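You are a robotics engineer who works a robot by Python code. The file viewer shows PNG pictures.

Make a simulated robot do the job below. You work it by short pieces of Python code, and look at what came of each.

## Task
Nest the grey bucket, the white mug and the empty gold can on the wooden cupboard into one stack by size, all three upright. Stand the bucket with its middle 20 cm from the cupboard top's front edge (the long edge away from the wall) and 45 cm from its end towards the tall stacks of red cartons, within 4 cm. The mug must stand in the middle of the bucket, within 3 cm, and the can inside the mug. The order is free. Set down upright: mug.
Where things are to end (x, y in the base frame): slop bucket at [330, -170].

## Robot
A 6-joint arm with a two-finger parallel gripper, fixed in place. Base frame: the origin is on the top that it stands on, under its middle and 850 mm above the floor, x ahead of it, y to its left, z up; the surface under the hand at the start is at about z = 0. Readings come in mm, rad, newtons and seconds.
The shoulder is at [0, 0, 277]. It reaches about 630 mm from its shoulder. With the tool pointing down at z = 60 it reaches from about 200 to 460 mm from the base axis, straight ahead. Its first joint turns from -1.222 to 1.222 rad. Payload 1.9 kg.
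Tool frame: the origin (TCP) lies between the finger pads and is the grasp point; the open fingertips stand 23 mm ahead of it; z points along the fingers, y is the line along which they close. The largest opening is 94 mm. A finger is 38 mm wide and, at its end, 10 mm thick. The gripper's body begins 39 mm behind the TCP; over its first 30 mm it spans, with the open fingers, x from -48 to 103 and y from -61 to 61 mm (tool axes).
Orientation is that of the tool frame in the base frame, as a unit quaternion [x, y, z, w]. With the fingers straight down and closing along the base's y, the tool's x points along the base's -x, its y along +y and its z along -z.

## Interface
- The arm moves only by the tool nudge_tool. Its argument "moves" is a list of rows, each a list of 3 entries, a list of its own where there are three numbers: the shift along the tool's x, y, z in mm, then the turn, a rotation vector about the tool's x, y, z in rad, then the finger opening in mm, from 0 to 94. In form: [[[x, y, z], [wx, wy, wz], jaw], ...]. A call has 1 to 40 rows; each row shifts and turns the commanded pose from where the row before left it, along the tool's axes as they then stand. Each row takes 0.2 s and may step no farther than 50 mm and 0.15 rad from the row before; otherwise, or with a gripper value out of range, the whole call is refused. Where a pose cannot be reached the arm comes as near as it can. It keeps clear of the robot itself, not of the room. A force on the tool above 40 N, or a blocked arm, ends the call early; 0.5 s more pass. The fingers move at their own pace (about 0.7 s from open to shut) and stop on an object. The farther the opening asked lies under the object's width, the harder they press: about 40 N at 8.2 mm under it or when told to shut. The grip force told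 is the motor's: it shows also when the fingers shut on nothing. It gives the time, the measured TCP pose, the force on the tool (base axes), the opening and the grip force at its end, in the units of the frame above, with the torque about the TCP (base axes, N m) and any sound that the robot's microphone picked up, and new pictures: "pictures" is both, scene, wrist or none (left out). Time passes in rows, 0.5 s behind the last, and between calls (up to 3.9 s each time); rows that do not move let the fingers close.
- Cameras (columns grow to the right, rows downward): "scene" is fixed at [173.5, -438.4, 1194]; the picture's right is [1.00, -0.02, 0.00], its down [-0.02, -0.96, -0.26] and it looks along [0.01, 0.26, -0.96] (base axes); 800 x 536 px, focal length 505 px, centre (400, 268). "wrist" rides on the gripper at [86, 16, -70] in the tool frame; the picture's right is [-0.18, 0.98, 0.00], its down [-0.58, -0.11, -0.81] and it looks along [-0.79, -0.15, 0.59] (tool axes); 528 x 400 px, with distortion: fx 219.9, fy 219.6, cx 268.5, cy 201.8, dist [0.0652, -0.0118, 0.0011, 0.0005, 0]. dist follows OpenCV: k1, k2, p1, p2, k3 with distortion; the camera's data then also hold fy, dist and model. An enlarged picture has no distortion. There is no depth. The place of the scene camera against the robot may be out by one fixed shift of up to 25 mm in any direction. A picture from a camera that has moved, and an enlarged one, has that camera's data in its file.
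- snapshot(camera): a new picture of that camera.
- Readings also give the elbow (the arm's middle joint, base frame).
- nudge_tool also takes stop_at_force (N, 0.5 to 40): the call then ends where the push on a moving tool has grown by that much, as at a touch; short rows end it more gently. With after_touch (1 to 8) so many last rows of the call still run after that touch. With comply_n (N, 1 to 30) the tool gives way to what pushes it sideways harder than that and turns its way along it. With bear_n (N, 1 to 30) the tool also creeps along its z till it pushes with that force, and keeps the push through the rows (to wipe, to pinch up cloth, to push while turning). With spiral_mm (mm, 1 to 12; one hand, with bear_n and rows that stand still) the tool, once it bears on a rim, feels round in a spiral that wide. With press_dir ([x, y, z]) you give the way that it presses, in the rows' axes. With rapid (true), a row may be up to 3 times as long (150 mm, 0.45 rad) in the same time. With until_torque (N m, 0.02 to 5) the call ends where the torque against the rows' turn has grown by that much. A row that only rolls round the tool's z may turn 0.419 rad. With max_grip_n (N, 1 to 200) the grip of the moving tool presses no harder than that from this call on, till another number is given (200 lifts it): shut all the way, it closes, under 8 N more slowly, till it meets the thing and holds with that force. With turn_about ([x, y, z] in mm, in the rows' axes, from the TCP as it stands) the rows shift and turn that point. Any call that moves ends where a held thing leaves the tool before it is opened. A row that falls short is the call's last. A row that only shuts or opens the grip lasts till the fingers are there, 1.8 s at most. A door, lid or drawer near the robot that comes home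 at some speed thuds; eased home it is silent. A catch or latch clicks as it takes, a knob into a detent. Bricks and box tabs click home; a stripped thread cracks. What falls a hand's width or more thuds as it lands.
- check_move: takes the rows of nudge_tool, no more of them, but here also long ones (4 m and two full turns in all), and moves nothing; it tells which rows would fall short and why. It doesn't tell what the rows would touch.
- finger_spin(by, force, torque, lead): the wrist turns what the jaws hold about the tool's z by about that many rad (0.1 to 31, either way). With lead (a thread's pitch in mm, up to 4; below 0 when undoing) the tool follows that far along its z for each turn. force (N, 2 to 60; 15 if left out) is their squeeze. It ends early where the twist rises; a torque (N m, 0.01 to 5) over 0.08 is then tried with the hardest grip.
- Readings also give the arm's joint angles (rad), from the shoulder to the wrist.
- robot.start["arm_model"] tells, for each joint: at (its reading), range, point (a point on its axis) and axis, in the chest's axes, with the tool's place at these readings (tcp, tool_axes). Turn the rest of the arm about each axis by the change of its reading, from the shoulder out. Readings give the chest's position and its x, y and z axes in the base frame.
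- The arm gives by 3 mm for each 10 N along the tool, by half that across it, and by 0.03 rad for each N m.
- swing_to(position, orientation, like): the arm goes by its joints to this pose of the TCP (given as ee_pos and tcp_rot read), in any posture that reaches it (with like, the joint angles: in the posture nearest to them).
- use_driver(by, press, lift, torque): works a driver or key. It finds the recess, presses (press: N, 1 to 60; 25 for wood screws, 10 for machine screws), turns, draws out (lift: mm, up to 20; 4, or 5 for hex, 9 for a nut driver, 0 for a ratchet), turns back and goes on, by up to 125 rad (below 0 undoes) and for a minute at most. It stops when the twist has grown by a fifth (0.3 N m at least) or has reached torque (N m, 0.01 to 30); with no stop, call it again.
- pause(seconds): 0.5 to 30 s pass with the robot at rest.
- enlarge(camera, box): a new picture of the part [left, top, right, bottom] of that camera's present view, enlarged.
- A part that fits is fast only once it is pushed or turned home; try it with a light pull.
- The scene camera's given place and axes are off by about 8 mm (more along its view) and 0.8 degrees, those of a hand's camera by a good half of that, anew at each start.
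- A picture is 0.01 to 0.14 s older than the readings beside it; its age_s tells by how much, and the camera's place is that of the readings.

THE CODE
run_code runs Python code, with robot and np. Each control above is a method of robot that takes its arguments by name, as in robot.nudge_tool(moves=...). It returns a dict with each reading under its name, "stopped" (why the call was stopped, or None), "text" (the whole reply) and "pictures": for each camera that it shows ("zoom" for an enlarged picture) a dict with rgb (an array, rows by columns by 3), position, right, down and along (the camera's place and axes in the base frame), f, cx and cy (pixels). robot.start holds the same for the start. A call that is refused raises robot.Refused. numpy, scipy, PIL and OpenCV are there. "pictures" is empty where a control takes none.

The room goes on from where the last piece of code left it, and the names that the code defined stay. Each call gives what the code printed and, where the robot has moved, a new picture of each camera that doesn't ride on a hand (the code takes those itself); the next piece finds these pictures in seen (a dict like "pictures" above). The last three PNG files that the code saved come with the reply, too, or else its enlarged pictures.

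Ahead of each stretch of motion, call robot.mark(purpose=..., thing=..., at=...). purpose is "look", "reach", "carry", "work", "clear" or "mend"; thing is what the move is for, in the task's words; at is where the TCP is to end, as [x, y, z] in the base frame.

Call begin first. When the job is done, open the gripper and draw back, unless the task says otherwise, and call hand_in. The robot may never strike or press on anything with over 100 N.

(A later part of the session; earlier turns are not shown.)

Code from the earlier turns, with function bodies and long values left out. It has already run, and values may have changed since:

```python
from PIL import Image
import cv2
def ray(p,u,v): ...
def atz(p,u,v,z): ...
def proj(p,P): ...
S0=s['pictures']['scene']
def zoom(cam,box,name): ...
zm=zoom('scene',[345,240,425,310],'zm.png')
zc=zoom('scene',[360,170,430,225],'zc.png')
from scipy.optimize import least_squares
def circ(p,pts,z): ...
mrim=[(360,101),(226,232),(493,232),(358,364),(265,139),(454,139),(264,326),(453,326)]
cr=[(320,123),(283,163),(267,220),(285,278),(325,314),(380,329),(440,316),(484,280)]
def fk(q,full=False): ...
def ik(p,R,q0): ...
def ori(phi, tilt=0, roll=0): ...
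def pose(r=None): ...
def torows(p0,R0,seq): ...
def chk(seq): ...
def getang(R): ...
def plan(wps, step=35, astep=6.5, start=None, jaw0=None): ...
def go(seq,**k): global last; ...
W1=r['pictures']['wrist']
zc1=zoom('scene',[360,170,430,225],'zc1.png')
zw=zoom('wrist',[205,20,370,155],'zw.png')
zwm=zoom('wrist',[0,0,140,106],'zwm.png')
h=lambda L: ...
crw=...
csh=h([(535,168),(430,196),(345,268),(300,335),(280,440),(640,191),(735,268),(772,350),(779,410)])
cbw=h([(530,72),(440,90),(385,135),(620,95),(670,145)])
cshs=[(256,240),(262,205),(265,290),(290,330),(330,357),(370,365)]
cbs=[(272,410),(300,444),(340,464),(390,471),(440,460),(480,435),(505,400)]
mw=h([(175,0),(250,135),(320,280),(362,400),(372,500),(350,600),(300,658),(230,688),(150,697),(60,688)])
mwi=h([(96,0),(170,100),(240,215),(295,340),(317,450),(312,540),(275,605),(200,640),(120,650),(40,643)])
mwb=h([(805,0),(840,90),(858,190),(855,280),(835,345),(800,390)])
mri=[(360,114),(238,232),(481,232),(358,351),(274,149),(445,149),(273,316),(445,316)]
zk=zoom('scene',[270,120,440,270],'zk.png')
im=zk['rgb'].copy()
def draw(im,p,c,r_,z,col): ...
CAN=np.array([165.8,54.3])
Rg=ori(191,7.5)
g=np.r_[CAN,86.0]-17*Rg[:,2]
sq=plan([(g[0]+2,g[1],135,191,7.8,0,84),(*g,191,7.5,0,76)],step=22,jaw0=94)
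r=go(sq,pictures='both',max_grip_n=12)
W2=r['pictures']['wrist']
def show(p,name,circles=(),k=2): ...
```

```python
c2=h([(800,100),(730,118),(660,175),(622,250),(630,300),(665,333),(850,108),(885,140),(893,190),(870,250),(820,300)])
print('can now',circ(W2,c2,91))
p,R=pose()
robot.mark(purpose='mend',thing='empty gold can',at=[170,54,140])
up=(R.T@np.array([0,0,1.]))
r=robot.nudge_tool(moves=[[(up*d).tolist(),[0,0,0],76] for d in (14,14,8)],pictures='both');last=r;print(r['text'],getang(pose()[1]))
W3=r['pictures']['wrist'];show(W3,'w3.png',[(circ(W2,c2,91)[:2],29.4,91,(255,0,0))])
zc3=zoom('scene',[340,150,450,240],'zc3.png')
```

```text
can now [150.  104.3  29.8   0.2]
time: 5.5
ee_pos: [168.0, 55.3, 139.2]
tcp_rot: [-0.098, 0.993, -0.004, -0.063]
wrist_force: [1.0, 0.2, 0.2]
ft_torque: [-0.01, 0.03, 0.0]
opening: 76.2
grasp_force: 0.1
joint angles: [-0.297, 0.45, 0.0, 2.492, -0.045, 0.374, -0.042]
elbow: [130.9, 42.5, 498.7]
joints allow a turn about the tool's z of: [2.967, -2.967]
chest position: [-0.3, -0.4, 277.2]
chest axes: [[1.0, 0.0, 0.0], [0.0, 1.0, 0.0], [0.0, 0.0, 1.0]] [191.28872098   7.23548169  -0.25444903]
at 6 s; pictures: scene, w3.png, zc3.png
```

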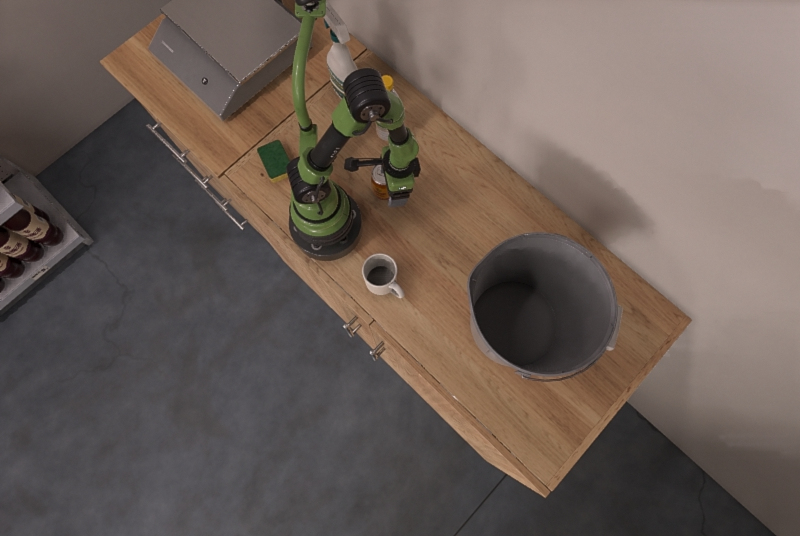

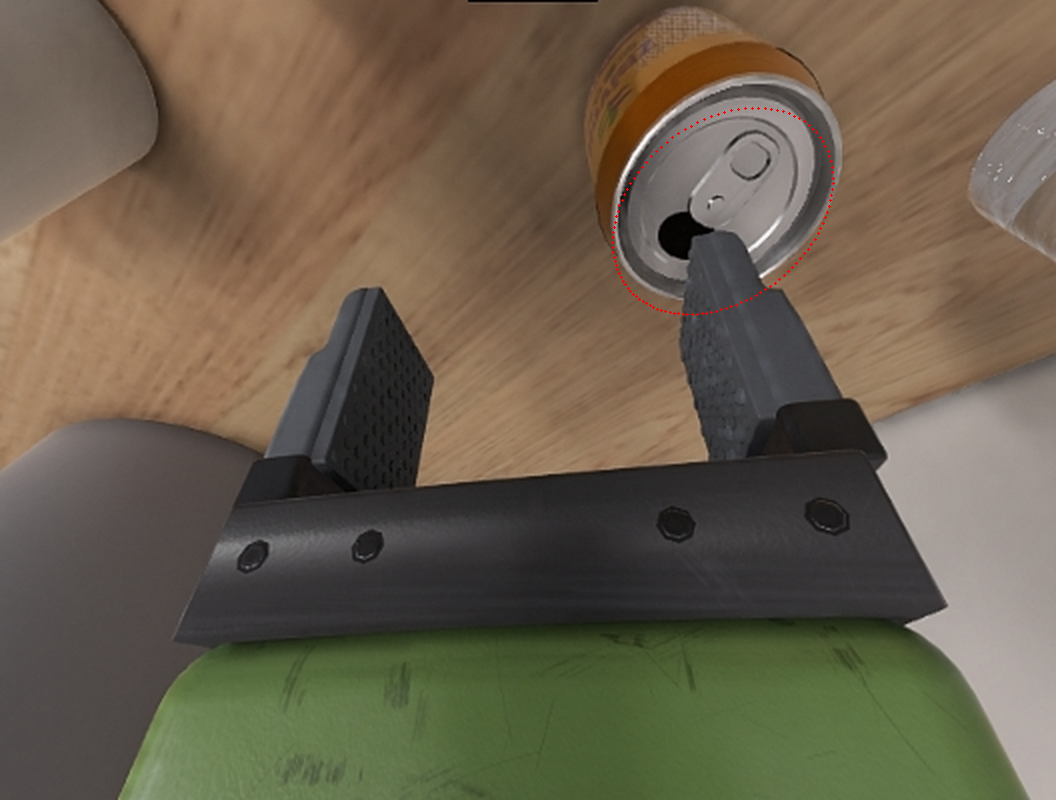

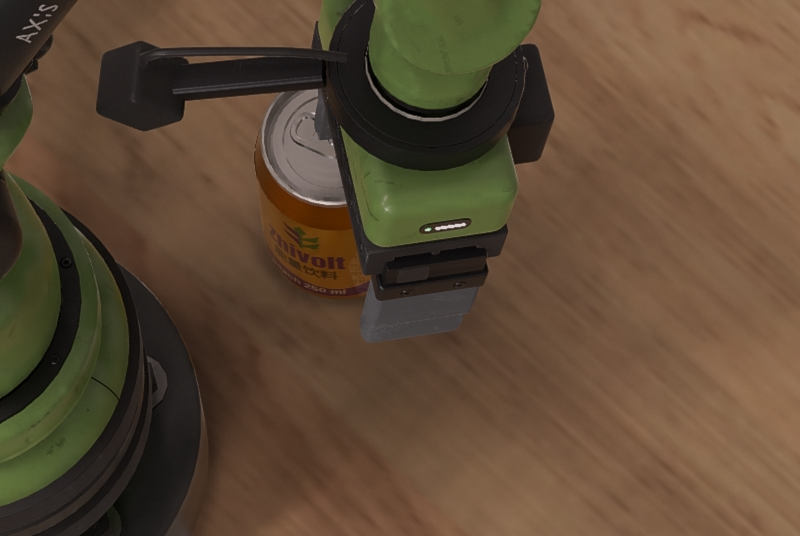

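```python
W3=robot.snapshot(camera='wrist')['pictures']['wrist'];show(W3,'w3.png',[(circ(W2,c2,91)[:2],29.4,91,(255,0,0))])
zc3=zoom('scene',[340,150,450,240],'zc3.png')
zw3=zoom('wrist',[270,0,480,175],'zw3.png');show(zw3,'zw3.png')
```

```text
at 6 s; pictures: w3.png, zc3.png, zw3.png
```

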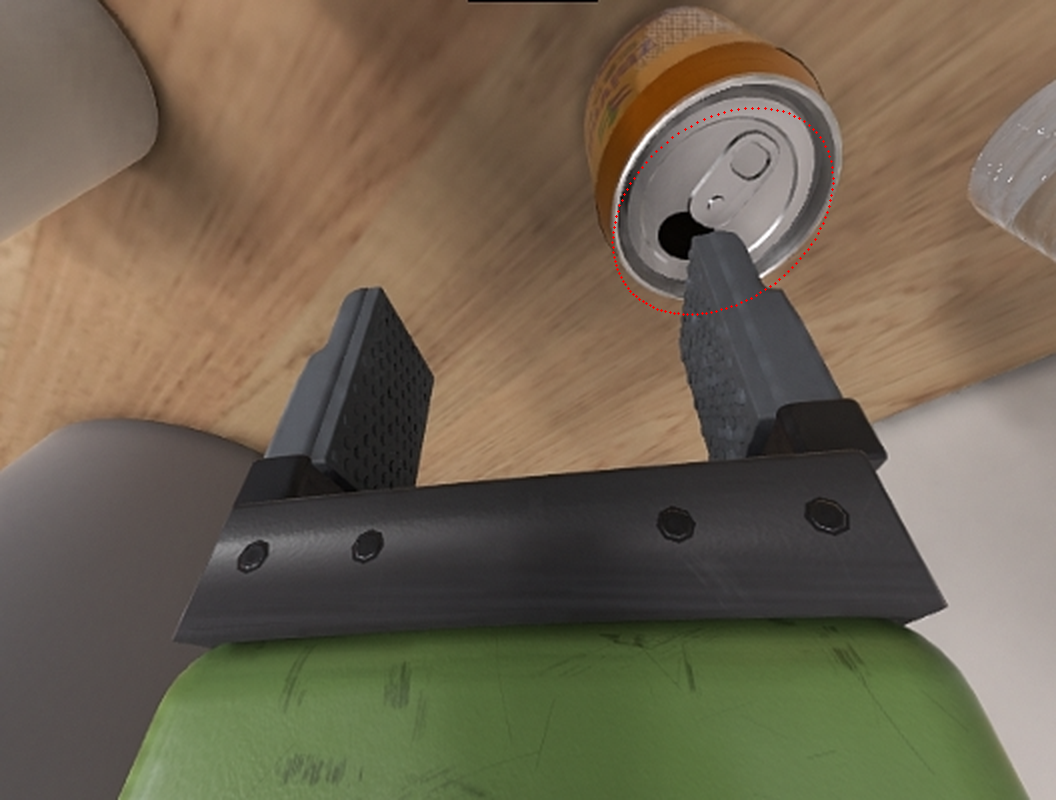

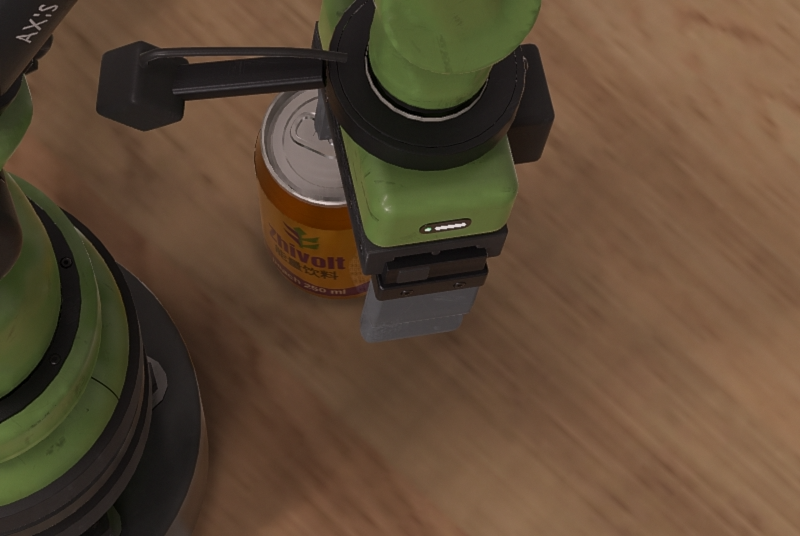

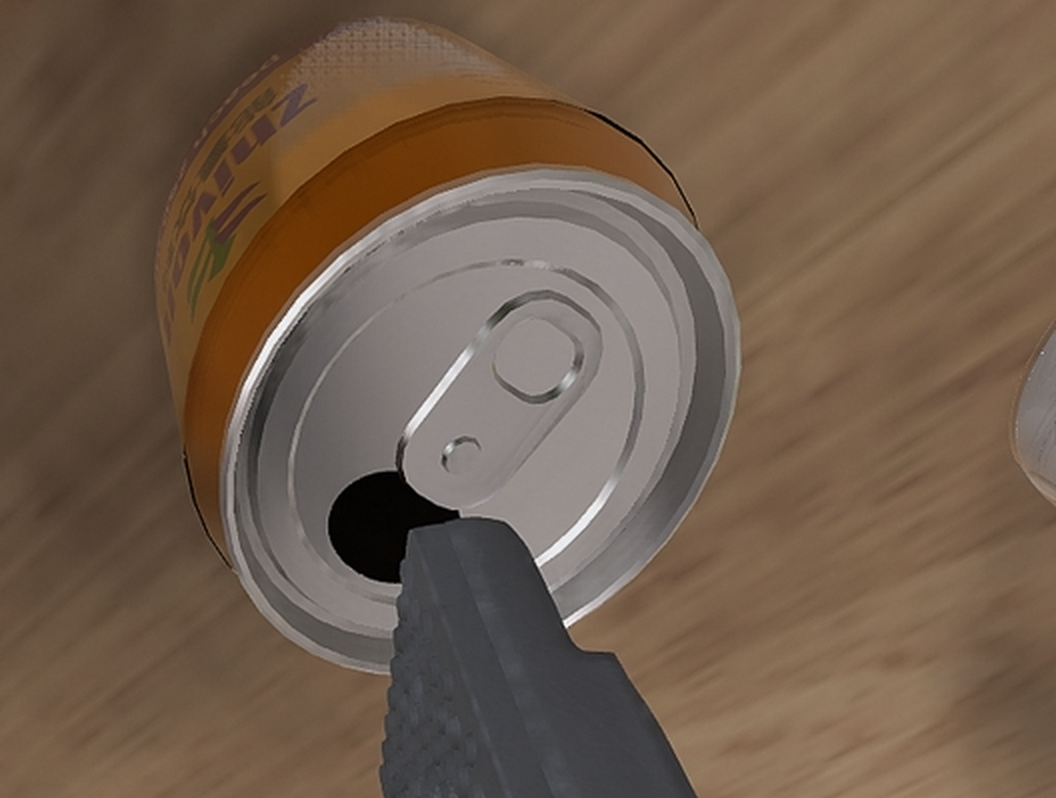

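```python
r=robot.pause(seconds=1.0);last=r;print(r['text'])
W3b=robot.snapshot(camera='wrist')['pictures']['wrist']
zc3=zoom('scene',[340,150,450,240],'zc3.png')
zw3b=zoom('wrist',[270,0,480,175],'zw3.png');show(zw3b,'zw3.png',[(circ(W2,c2,91)[:2],29.4,91,(255,0,0))])
```

```text
time: 6.5
ee_pos: [167.9, 55.0, 139.2]
tcp_rot: [-0.098, 0.993, -0.005, -0.063]
wrist_force: [0.5, -0.5, -0.2]
mean force: [-0.01, 0.23, -0.11]
ft_torque: [0.02, 0.02, -0.01]
opening: 76.2
grasp_force: 0.0
joint angles: [-0.295, 0.45, 0.0, 2.494, -0.045, 0.374, -0.042]
elbow: [130.9, 42.5, 498.7]
chest position: [-0.3, -0.4, 277.2]
chest axes: [[1.0, 0.0, 0.0], [0.0, 1.0, 0.0], [0.0, 0.0, 1.0]]
at 7 s; pictures: scene, zc3.png, zw3.png
```

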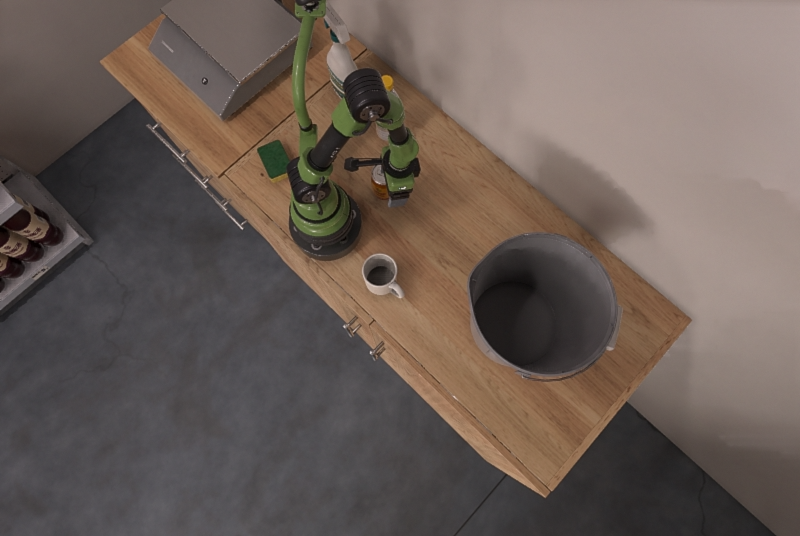

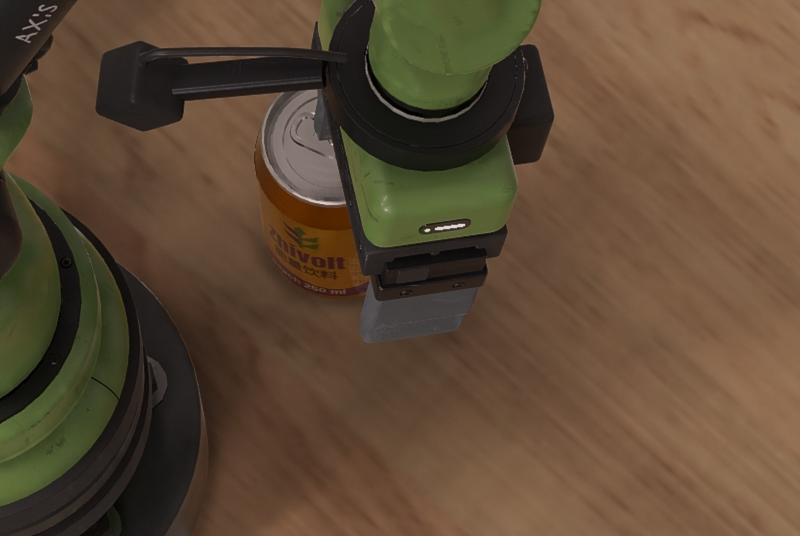

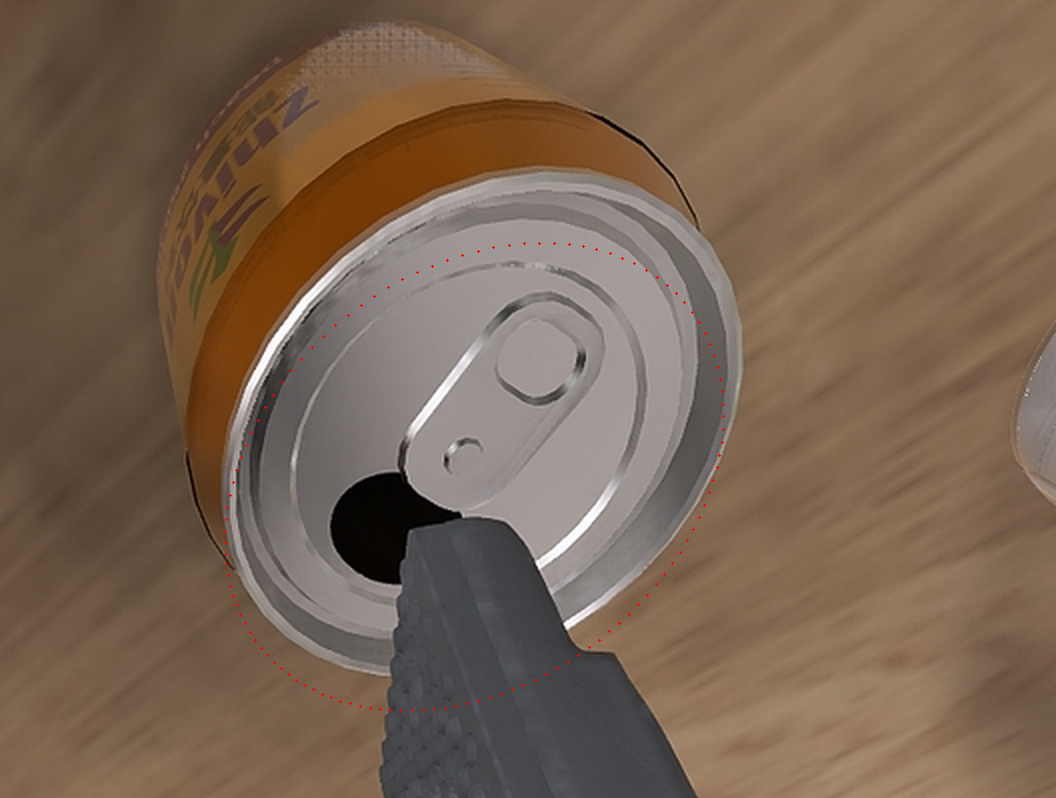

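```python
c3=h([(545,168),(430,197),(330,275),(250,380),(223,490),(245,595),(310,655),(380,674),(590,610),(680,530),(733,420),(743,330),(705,235),(630,182)])
s3=h([(500,99),(400,125),(300,197),(220,310),(187,450),(215,545),(600,113),(670,175)])
b3=h([(380,20),(320,30),(250,70),(185,155),(157,260),(430,25)])
print(circ(zw3b,c3,91),circ(zw3b,s3,75),circ(zw3b,b3,6))
print(circ(zc3,[(261,145),(268,115),(290,95),(315,89),(268,172),(290,195),(320,204),(342,201)],91),circ(zc3,[(265,255),(285,282),(310,294),(335,296),(360,289)],5))
```

```text
[144.  103.3  29.6   0.3] [143.8 103.2  32.6   0.2] [1.434e+02 1.020e+02 3.200e+01 1.000e-01]
[143.6  93.8  25.4   0.4] [142.8  93.8  28.8   0. ]
at 7 s; pictures: none, as the robot has not moved
```

```python
print('bottle',atz(S0,388,131,0))
CAN=np.array([143.9,103.1]);Rg=ori(210,7.5)
g=np.r_[CAN,85.0]-17*Rg[:,2];print(g,g+23*Rg[:,2])
robot.mark(purpose='reach',thing='empty gold can',at=g.round().tolist())
sq=plan([(g[0]+4,g[1]-7,135,207,7.5,0,88),(g[0],g[1],124,210,7.5,0,88)],step=22,jaw0=80)
print(len(sq),chk(sq))
r=go(sq,pictures='wrist');W4=r['pictures']['wrist']
show(W4,'w4.png',[(CAN,29.5,91,(255,0,0)),(CAN,32.5,75,(0,255,0))])
```

```text
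bottle [158.32403443 262.33987377   0.        ]
[145.82166297 104.20947263 101.85456264] [143.22176601 102.70842142  79.05133083]
5 every row is in reach
time: 8.2
ee_pos: [146.3, 102.1, 123.6]
tcp_rot: [-0.256, 0.964, -0.013, -0.063]
wrist_force: [0.3, 0.2, 0.4]
ft_torque: [-0.03, -0.01, 0.03]
opening: 88.3
grasp_force: 0.1
joint angles: [-0.597, 0.525, 0.0, 2.492, -0.012, 0.293, -0.058]
elbow: [126.5, 82.6, 487.8]
joints allow a turn about the tool's z of: [2.967, -2.967]
chest position: [-0.3, -0.4, 277.2]
chest axes: [[1.0, 0.0, 0.0], [0.0, 1.0, 0.0], [0.0, 0.0, 1.0]]
angles [209.8   7.4  -0.4] aim [145.8 104.2 124. ]
at 8 s; pictures: scene, w4.png
```

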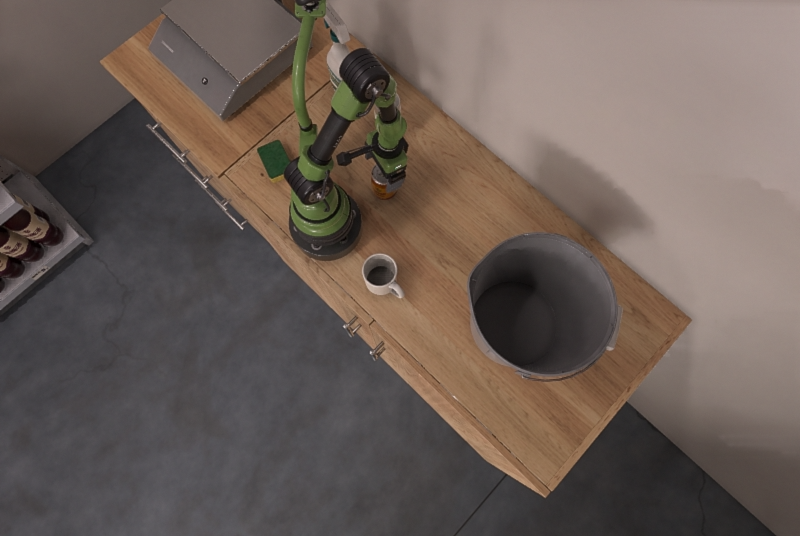

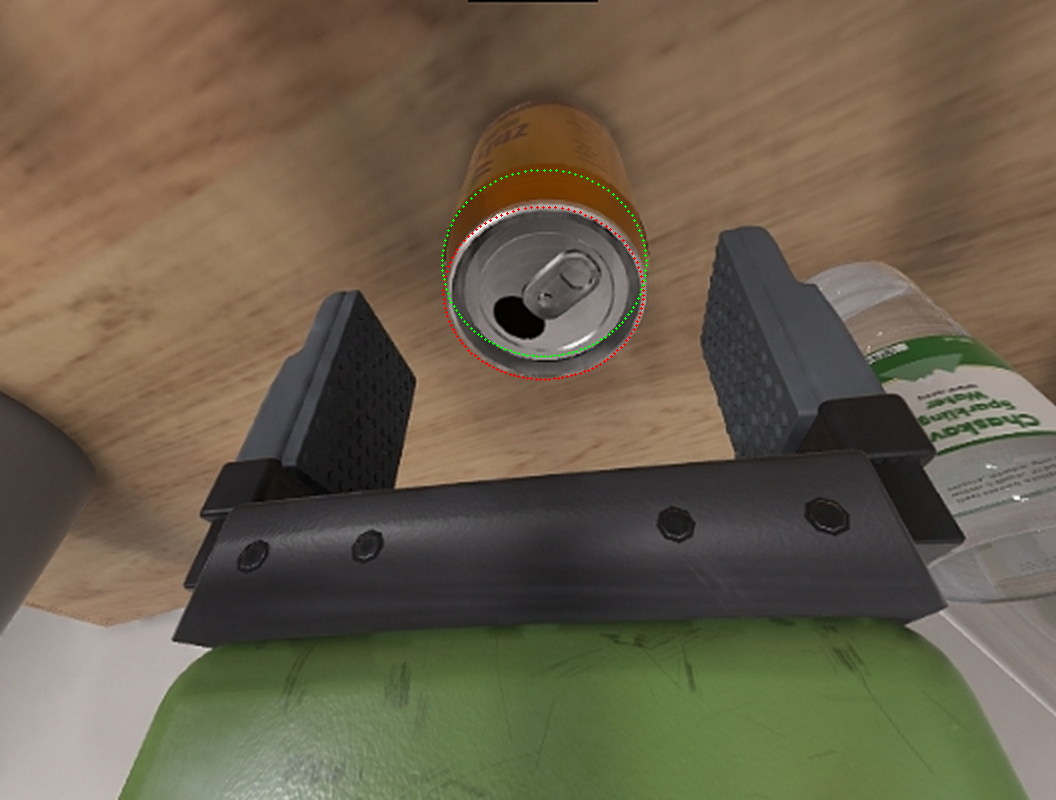

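```python
sq=plan([(g[0]-0.5,g[1]-1.0,g[2],210,7.5,0,76)],step=14,jaw0=86)
r=go(sq)
if abs(r['wrist_force'][2])<3:
    r=robot.nudge_tool(moves=[[[0,0,0],[0,0,0],0]],max_grip_n=12,pictures='wrist');last=r;print(r['text'])
W5=robot.snapshot(camera='wrist')['pictures']['wrist']
show(W5,'w5.png',[(CAN,29.5,91,(255,0,0)),(CAN,32.5,75,(0,255,0))])
zc5=zoom('scene',[340,140,440,215],'zc5.png')
```

```text
time: 9.4
ee_pos: [146.7, 102.6, 102.7]
tcp_rot: [-0.258, 0.964, -0.018, -0.064]
wrist_force: [0.0, 0.0, -0.2]
ft_torque: [0.0, 0.0, 0.01]
opening: 76.1
grasp_force: 0.1
joint angles: [-0.607, 0.637, 0.0, 2.484, 0.017, 0.178, -0.021]
elbow: [141.7, 98.9, 468.7]
joints allow a turn about the tool's z of: [2.967, -2.967]
chest position: [-0.3, -0.4, 277.2]
chest axes: [[1.0, 0.0, 0.0], [0.0, 1.0, 0.0], [0.0, 0.0, 1.0]]
angles [2.1e+02 7.6e+00 1.0e-01] aim [145.3 103.2 101.9]
time: 10.7
ee_pos: [146.8, 102.6, 102.5]
tcp_rot: [-0.256, 0.964, -0.018, -0.064]
wrist_force: [0.3, 0.0, 0.6]
mean force: [-0.03, 0.07, -0.1]
ft_torque: [0.01, 0.01, -0.01]
opening: 61.8
grasp_force: 10.9
joint angles: [-0.607, 0.639, 0.0, 2.484, 0.016, 0.176, -0.017]
elbow: [143.3, 97.4, 467.2]
joints allow a turn about the tool's z of: [2.967, -2.967]
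chest position: [-0.3, -0.4, 277.2]
chest axes: [[1.0, 0.0, 0.0], [0.0, 1.0, 0.0], [0.0, 0.0, 1.0]]
at 11 s; pictures: scene, w5.png, zc5.png
```

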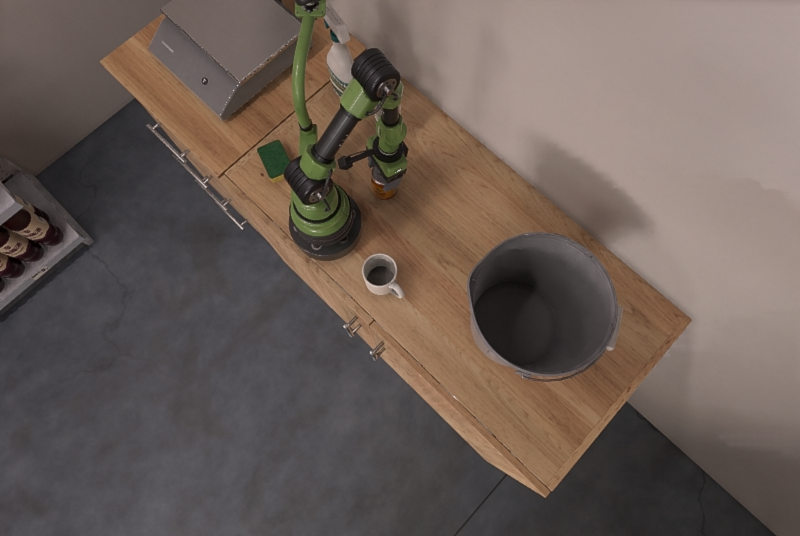

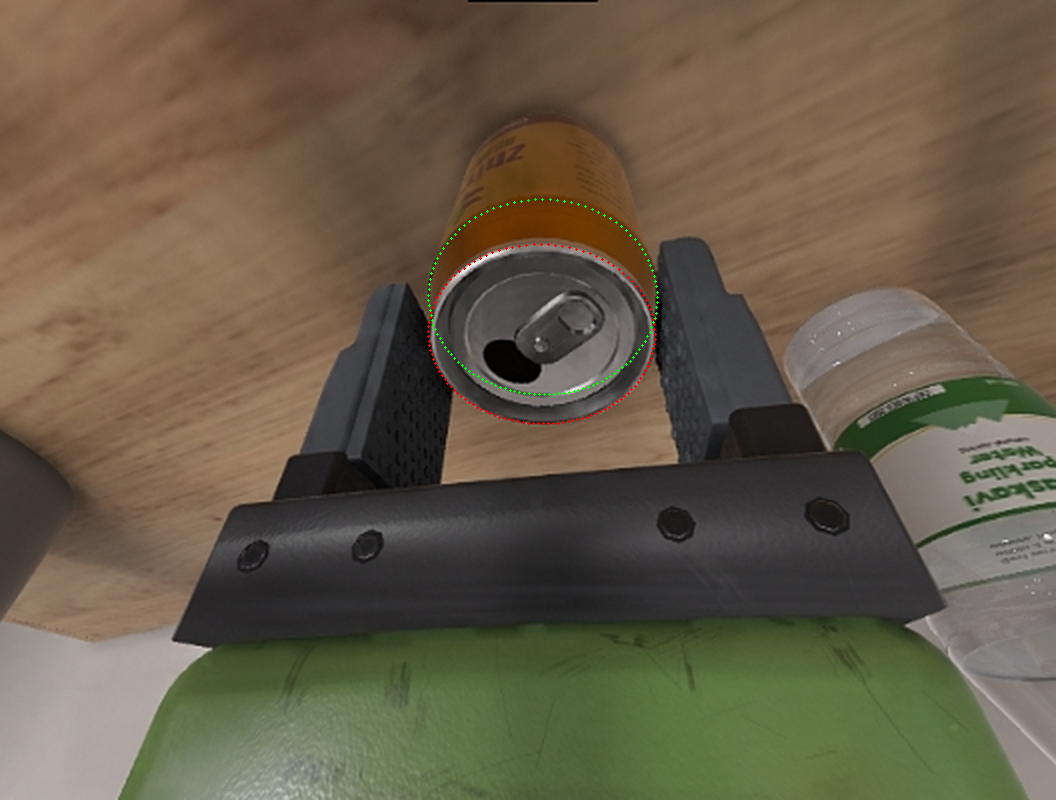

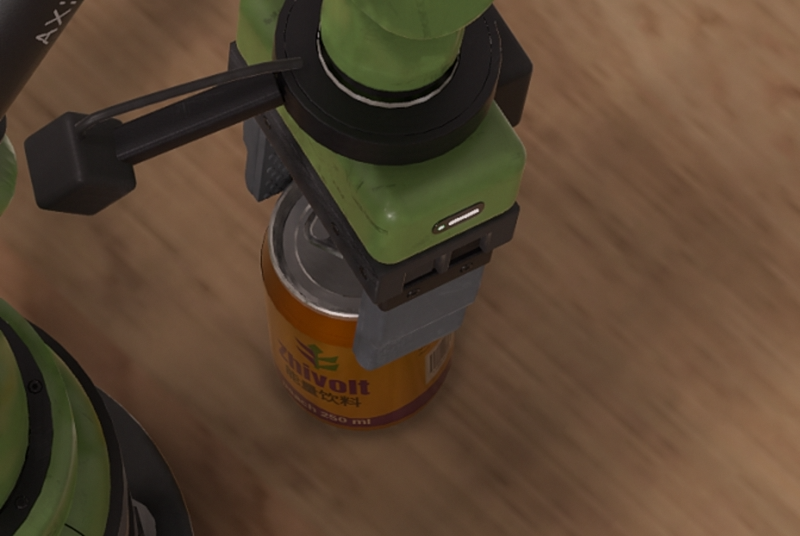

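```python
pg,Rg=pose();can_top_t=Rg.T@(np.r_[143.3,102.7,91]-pg);can_bot_t=Rg.T@(np.r_[143.6,102.9,0]-pg);print(can_top_t,can_bot_t)
MUG=np.array([131.3,-138.])
robot.mark(purpose='carry',thing='empty gold can',at=[133,-140,121])
sq=plan([(149,100,140,208,7.5,0,0),(192,15,200,182,7.5,0,0),(174,-86,214,158,7.5,0,0)],step=34)
print(len(sq),chk(sq))
r=go(sq,pictures='wrist');W6=robot.snapshot(camera='wrist')['pictures']['wrist']
p,R=pose();ct=p+R@can_top_t;cb=p+R@can_bot_t;print(ct,cb)
show(W6,'w6.png',[(ct,29.5,ct[2],(255,0,0)),(cb,32.5,cb[2]+6,(0,255,0)),(MUG,35.7,94,(0,255,255))])
zw6=zoom('wrist',[110,0,320,160],'zw6.png');show(zw6,'zw6.png',[(MUG,35.7,94,(0,255,255))])
zm6=zoom('scene',[345,240,425,310],'zm6.png')
```

```text
[ 1.43691441  1.84594997 11.79142679] [-10.99596258   2.04702117 101.93860167]
11 every row is in reach
time: 13.5
ee_pos: [172.5, -83.8, 215.3]
tcp_rot: [0.186, 0.98, 0.011, -0.064]
wrist_force: [-0.2, -0.7, 0.3]
ft_torque: [-0.01, -0.02, -0.01]
opening: 61.4
grasp_force: 8.7
joint angles: [0.445, 0.182, 0.0, 2.302, -0.257, 0.92, -0.302]
elbow: [64.2, -30.2, 528.4]
joints allow a turn about the tool's z of: [3.316, -2.618]
chest position: [-0.3, -0.4, 277.2]
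chest axes: [[1.0, 0.0, 0.0], [0.0, 1.0, 0.0], [0.0, 0.0, 1.0]]
angles [1.585e+02 7.400e+00 1.000e-01] aim [174. -86. 214.]
[170.41846502 -81.02471854 203.79022046] [171.01432677 -81.26318155 112.79176947]
at 13 s; pictures: scene, w6.png, zw6.png, zm6.png
```

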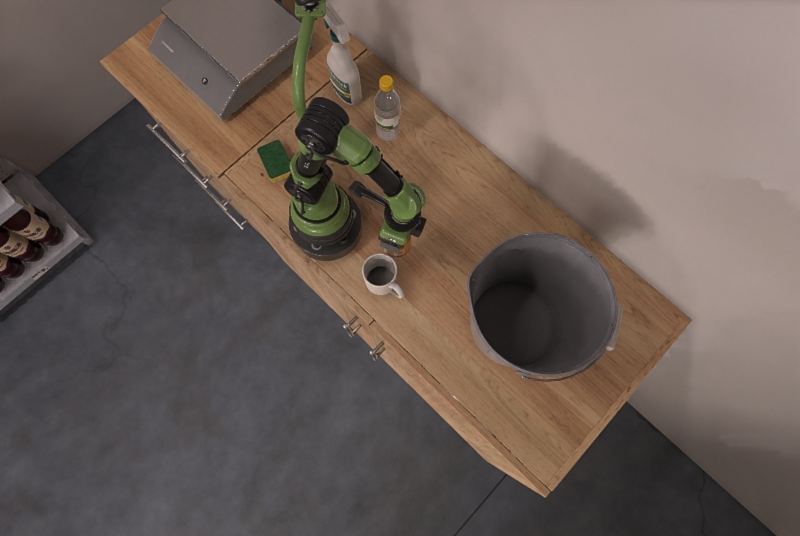

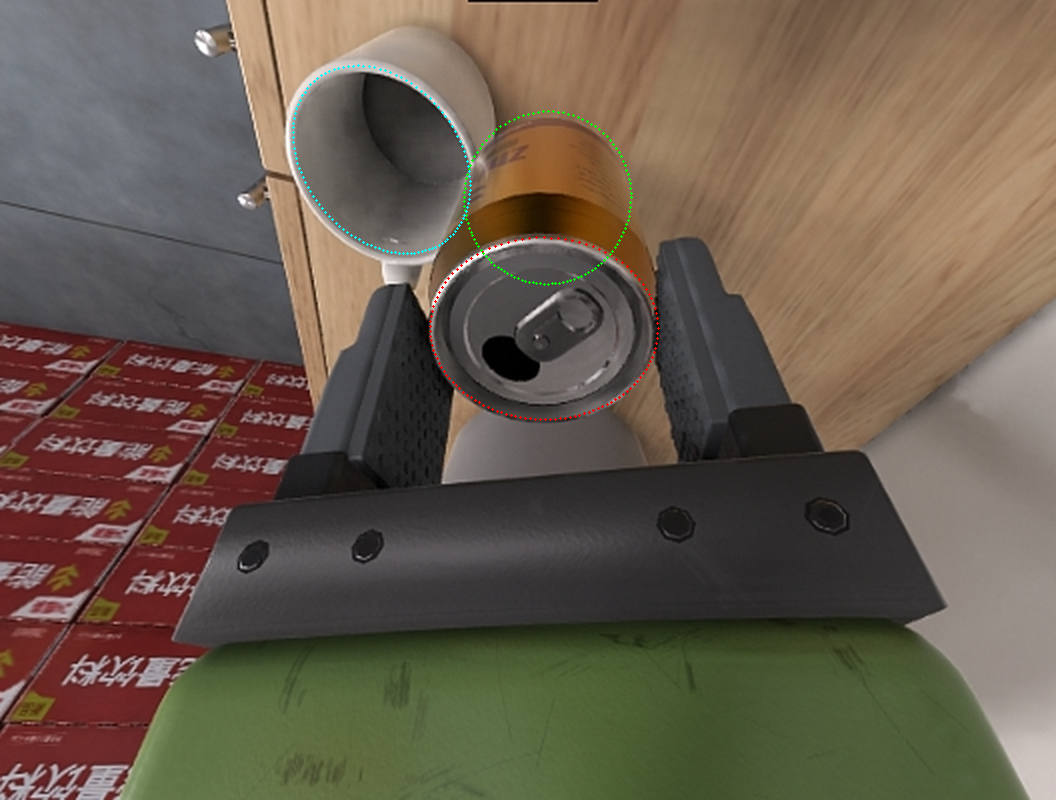

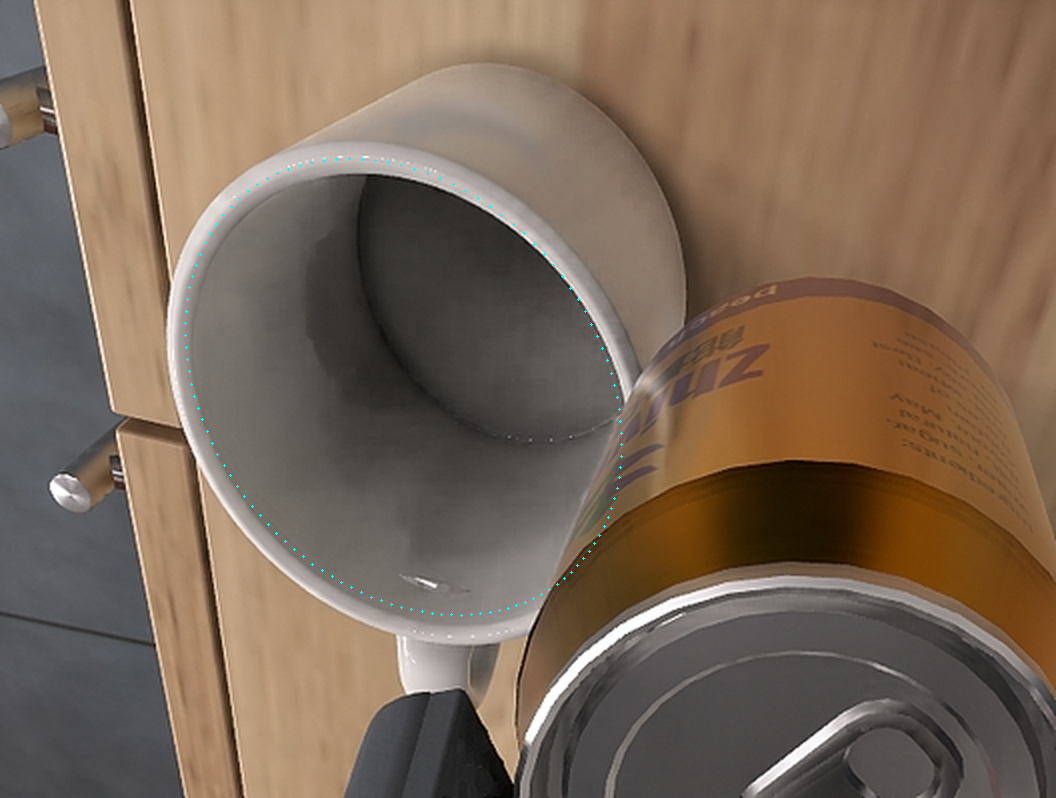

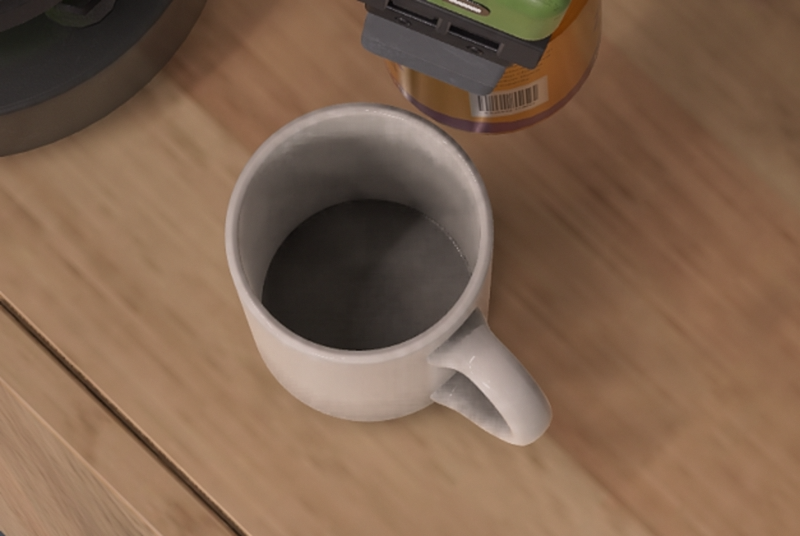

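```python
mo=h([(350,140),(270,157),(205,213),(172,290),(168,370),(200,470),(260,555),(340,617),(440,642),(520,635),(440,157),(520,207),(590,283),(635,360)])
mb=h([(490,63),(560,81),(630,138),(675,220),(687,290),(440,70)])
mf=h([(366,180),(358,240),(372,315),(415,385),(470,427),(540,440),(600,426)])
for z in (90,92,94,96): print(z,circ(zw6,mo,z),circ(zm6,mrim,z))
print(circ(zw6,mb,4))
for z in (4,8,12): print(z,circ(zw6,mf,z))
cbw6=h([(690,322),(740,290),(815,277),(890,288),(950,319),(995,365)])
cbs6=[(388,68),(410,102),(445,126),(490,135),(535,125),(575,96),(598,55),(603,15)]
for z in (117,119,121): print(z,circ(zw6,cbw6,z),circ(zm6,cbs6,z))
def fixr(p,pts,z,r_,c0):
    P=np.array([atz(p,u,v,z)[:2] for u,v in pts]);return np.round(least_squares(lambda c:np.linalg.norm(P-c,axis=1)-r_,c0).x,1)
print(fixr(zw6,cbw6,119,32.3,cb[:2]),fixr(zm6,cbs6,119,32,cb[:2]))
```

```text
90 [ 133.9 -141.    40.8    0.5] [ 134.5 -142.3   39.9    0.3]
92 [ 133.7 -140.    40.4    0.5] [ 134.6 -142.8   39.8    0.3]
94 [ 133.4 -139.    40.     0.5] [ 134.7 -143.3   39.7    0.3]
96 [ 133.2 -138.1   39.6    0.5] [ 134.7 -143.9   39.7    0.3]
[ 133.5 -138.4   37.9    0. ]
4 [ 133.7 -141.    33.8    0.3]
8 [ 133.3 -139.6   33.3    0.3]
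12 [ 133.  -138.2   32.8    0.3]
117 [ 1.741e+02 -8.280e+01  3.380e+01  1.000e-01] [174.7 -88.6  32.7   0.2]
119 [ 1.733e+02 -8.230e+01  3.340e+01  1.000e-01] [174.7 -89.2  32.7   0.2]
121 [ 1.726e+02 -8.180e+01  3.300e+01  1.000e-01] [174.7 -89.9  32.6   0.2]
[172.4 -81.5] [174.9 -90. ]
at 13 s; pictures: none, as the robot has not moved
```

```python
Rm=ori(140,7.7)
tgt=np.array([131.8,-138.0,101])-Rm@can_bot_t;print(tgt)
sq=plan([(152,-120,214,147,7.6,0,0),(*tgt,140,7.7,0,0)],step=24)
r=go(sq);W7=robot.snapshot(camera='wrist')['pictures']['wrist']
p,R=pose();ct=p+R@can_top_t;cb=p+R@can_bot_t;print(ct,cb)
zw7=zoom('wrist',[190,10,360,140],'zw7.png');show(zw7,'zw7.png',[((133.4,-139),40,94,(0,255,255))])
zm7=zoom('scene',[345,240,425,310],'zm7.png')
```

```text
[ 132.59967034 -141.34319945  203.49274874]
time: 15.0
ee_pos: [133.1, -141.9, 201.7]
tcp_rot: [0.341, 0.938, 0.024, -0.064]
wrist_force: [0.0, -0.3, 0.0]
ft_torque: [0.0, -0.02, 0.01]
opening: 61.4
grasp_force: 8.7
joint angles: [0.803, 0.234, 0.0, 2.318, -0.241, 0.846, -0.312]
elbow: [58.3, -59.6, 519.9]
joints allow a turn about the tool's z of: [3.316, -2.618]
chest position: [-0.3, -0.4, 277.2]
chest axes: [[1.0, 0.0, 0.0], [0.0, 1.0, 0.0], [0.0, 0.0, 1.0]]
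angles [ 1.4e+02  7.8e+00 -1.0e-01] aim [ 132.6 -141.3  203.5]
[ 131.97261248 -138.52631965  190.21708755] [ 132.20329447 -138.29405271   99.21696207]
at 15 s; pictures: scene, zw7.png, zm7.png
```

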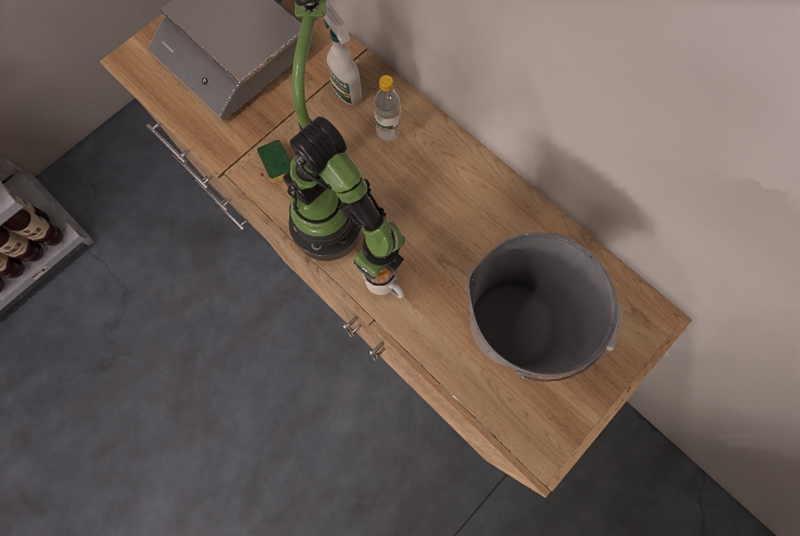

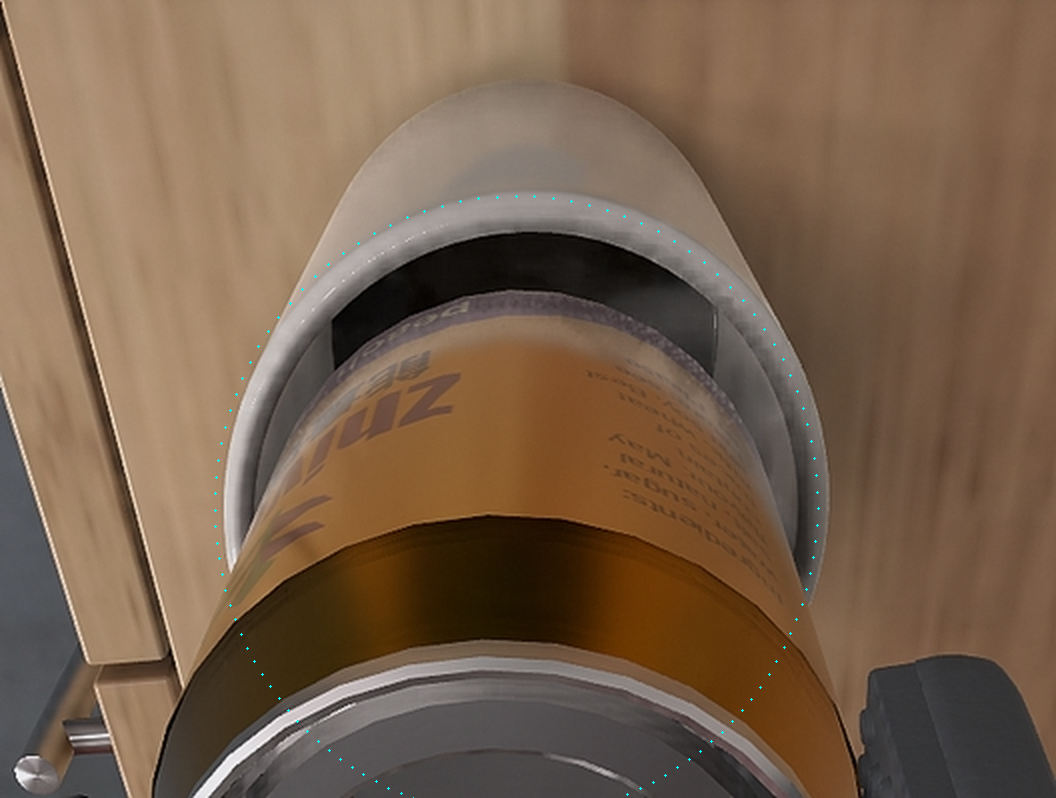

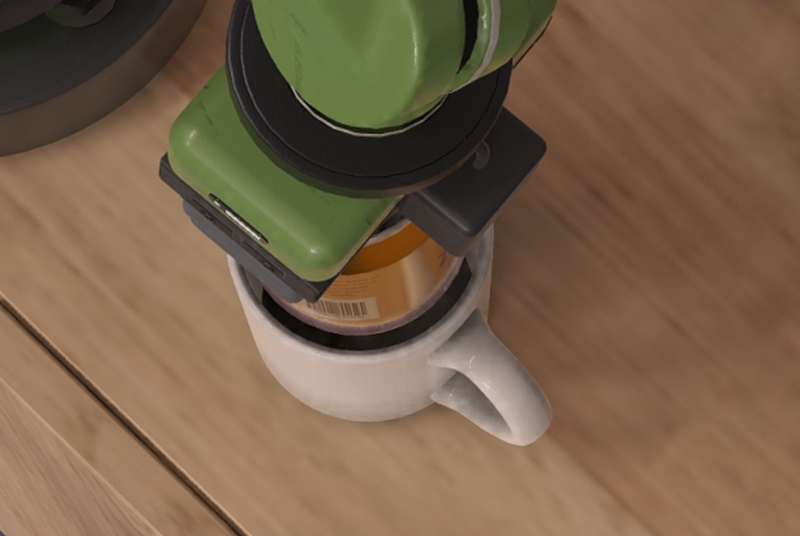

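```python
sq=plan([(133.7,-141.4,188,140,7.7,0,0),(133.7,-141.3,122.5,140,7.7,0,0)],step=15)
r=go(sq);W8=robot.snapshot(camera='wrist')['pictures']['wrist']
show(W8,'w8.png',[((133.4,-139),40,94,(0,255,255))])
zm8=zoom('scene',[345,240,425,310],'zm8.png')
```

```text
time: 16.8
ee_pos: [134.3, -141.6, 124.1]
tcp_rot: [0.341, 0.938, 0.023, -0.064]
wrist_force: [-0.3, 0.3, -1.1]
ft_torque: [-0.02, 0.01, -0.02]
opening: 61.4
grasp_force: 8.9
joint angles: [0.799, 0.55, 0.0, 2.402, -0.136, 0.375, -0.157]
elbow: [106.7, -111.8, 483.2]
joints allow a turn about the tool's z of: [3.142, -2.793]
chest position: [-0.3, -0.4, 277.2]
chest axes: [[1.0, 0.0, 0.0], [0.0, 1.0, 0.0], [0.0, 0.0, 1.0]]
angles [140.    7.8   0. ] aim [ 133.7 -141.3  122.5]
at 17 s; pictures: scene, w8.png, zm8.png
```

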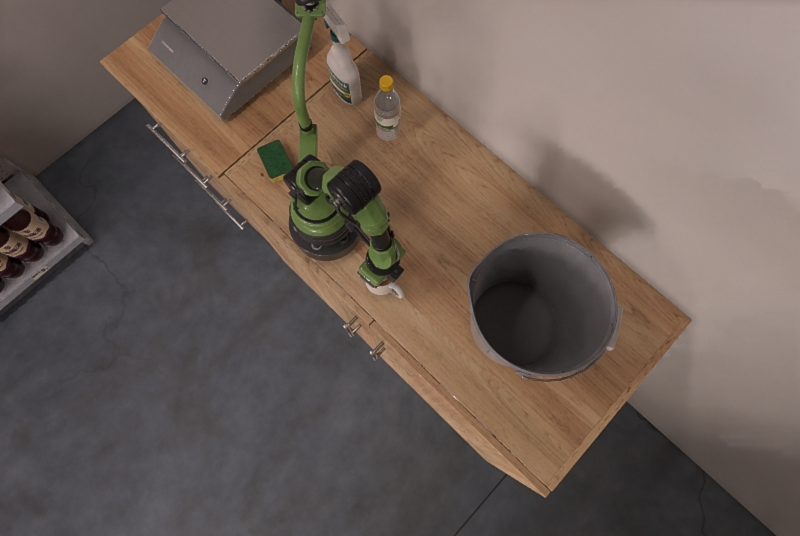

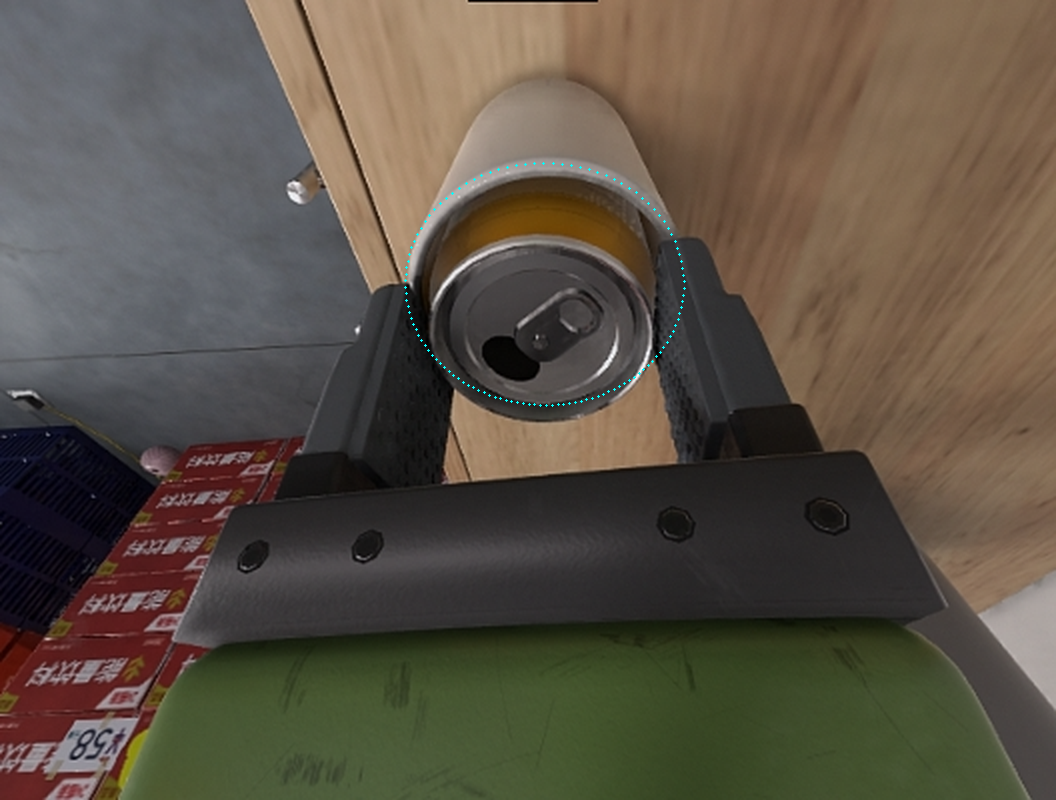

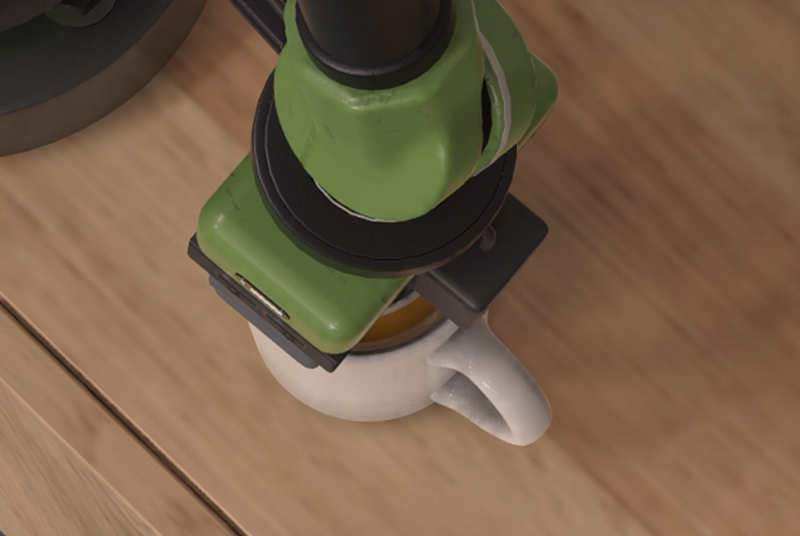

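```python
p,R=pose();dn=R.T@np.array([0,0,-1.])
r=robot.nudge_tool(moves=[[(dn*3).tolist(),[0,0,0],0]]);last=r;print(r['ee_pos'],r['wrist_force'])
robot.mark(purpose='clear',thing='empty gold can',at=[138,-141,165])
r=robot.nudge_tool(moves=[[[0,0,0],[0,0,0],72]],pictures='wrist');last=r;print(r['text'])
show(r['pictures']['wrist'],'w9.png',[((133.4,-138.5),29.5,99,(255,0,0))]);W9=r['pictures']['wrist']
B=np.array([448.5,-251.]);u=np.array([np.cos(np.radians(122)),np.sin(np.radians(122))])
print(ori(212,0,6)[:,2],u)
```

```text
[133.8, -141.1, 120.8] [-0.4, 0.3, -0.7]
time: 18.0
ee_pos: [133.6, -141.2, 120.7]
tcp_rot: [0.343, 0.937, 0.024, -0.061]
wrist_force: [0.2, 0.4, 0.0]
mean force: [0.07, -0.46, -0.02]
ft_torque: [-0.01, -0.02, -0.01]
opening: 72.4
grasp_force: 0.0
joint angles: [0.806, 0.562, 0.0, 2.412, -0.115, 0.346, -0.164]
elbow: [109.8, -114.8, 480.9]
joints allow a turn about the tool's z of: [3.142, -2.793]
chest position: [-0.3, -0.4, 277.2]
chest axes: [[1.0, 0.0, 0.0], [0.0, 1.0, 0.0], [0.0, 0.0, 1.0]]
[ 0.05539165 -0.08864516 -0.9945219 ] [-0.52991926  0.8480481 ]
at 18 s; pictures: scene, w9.png
```

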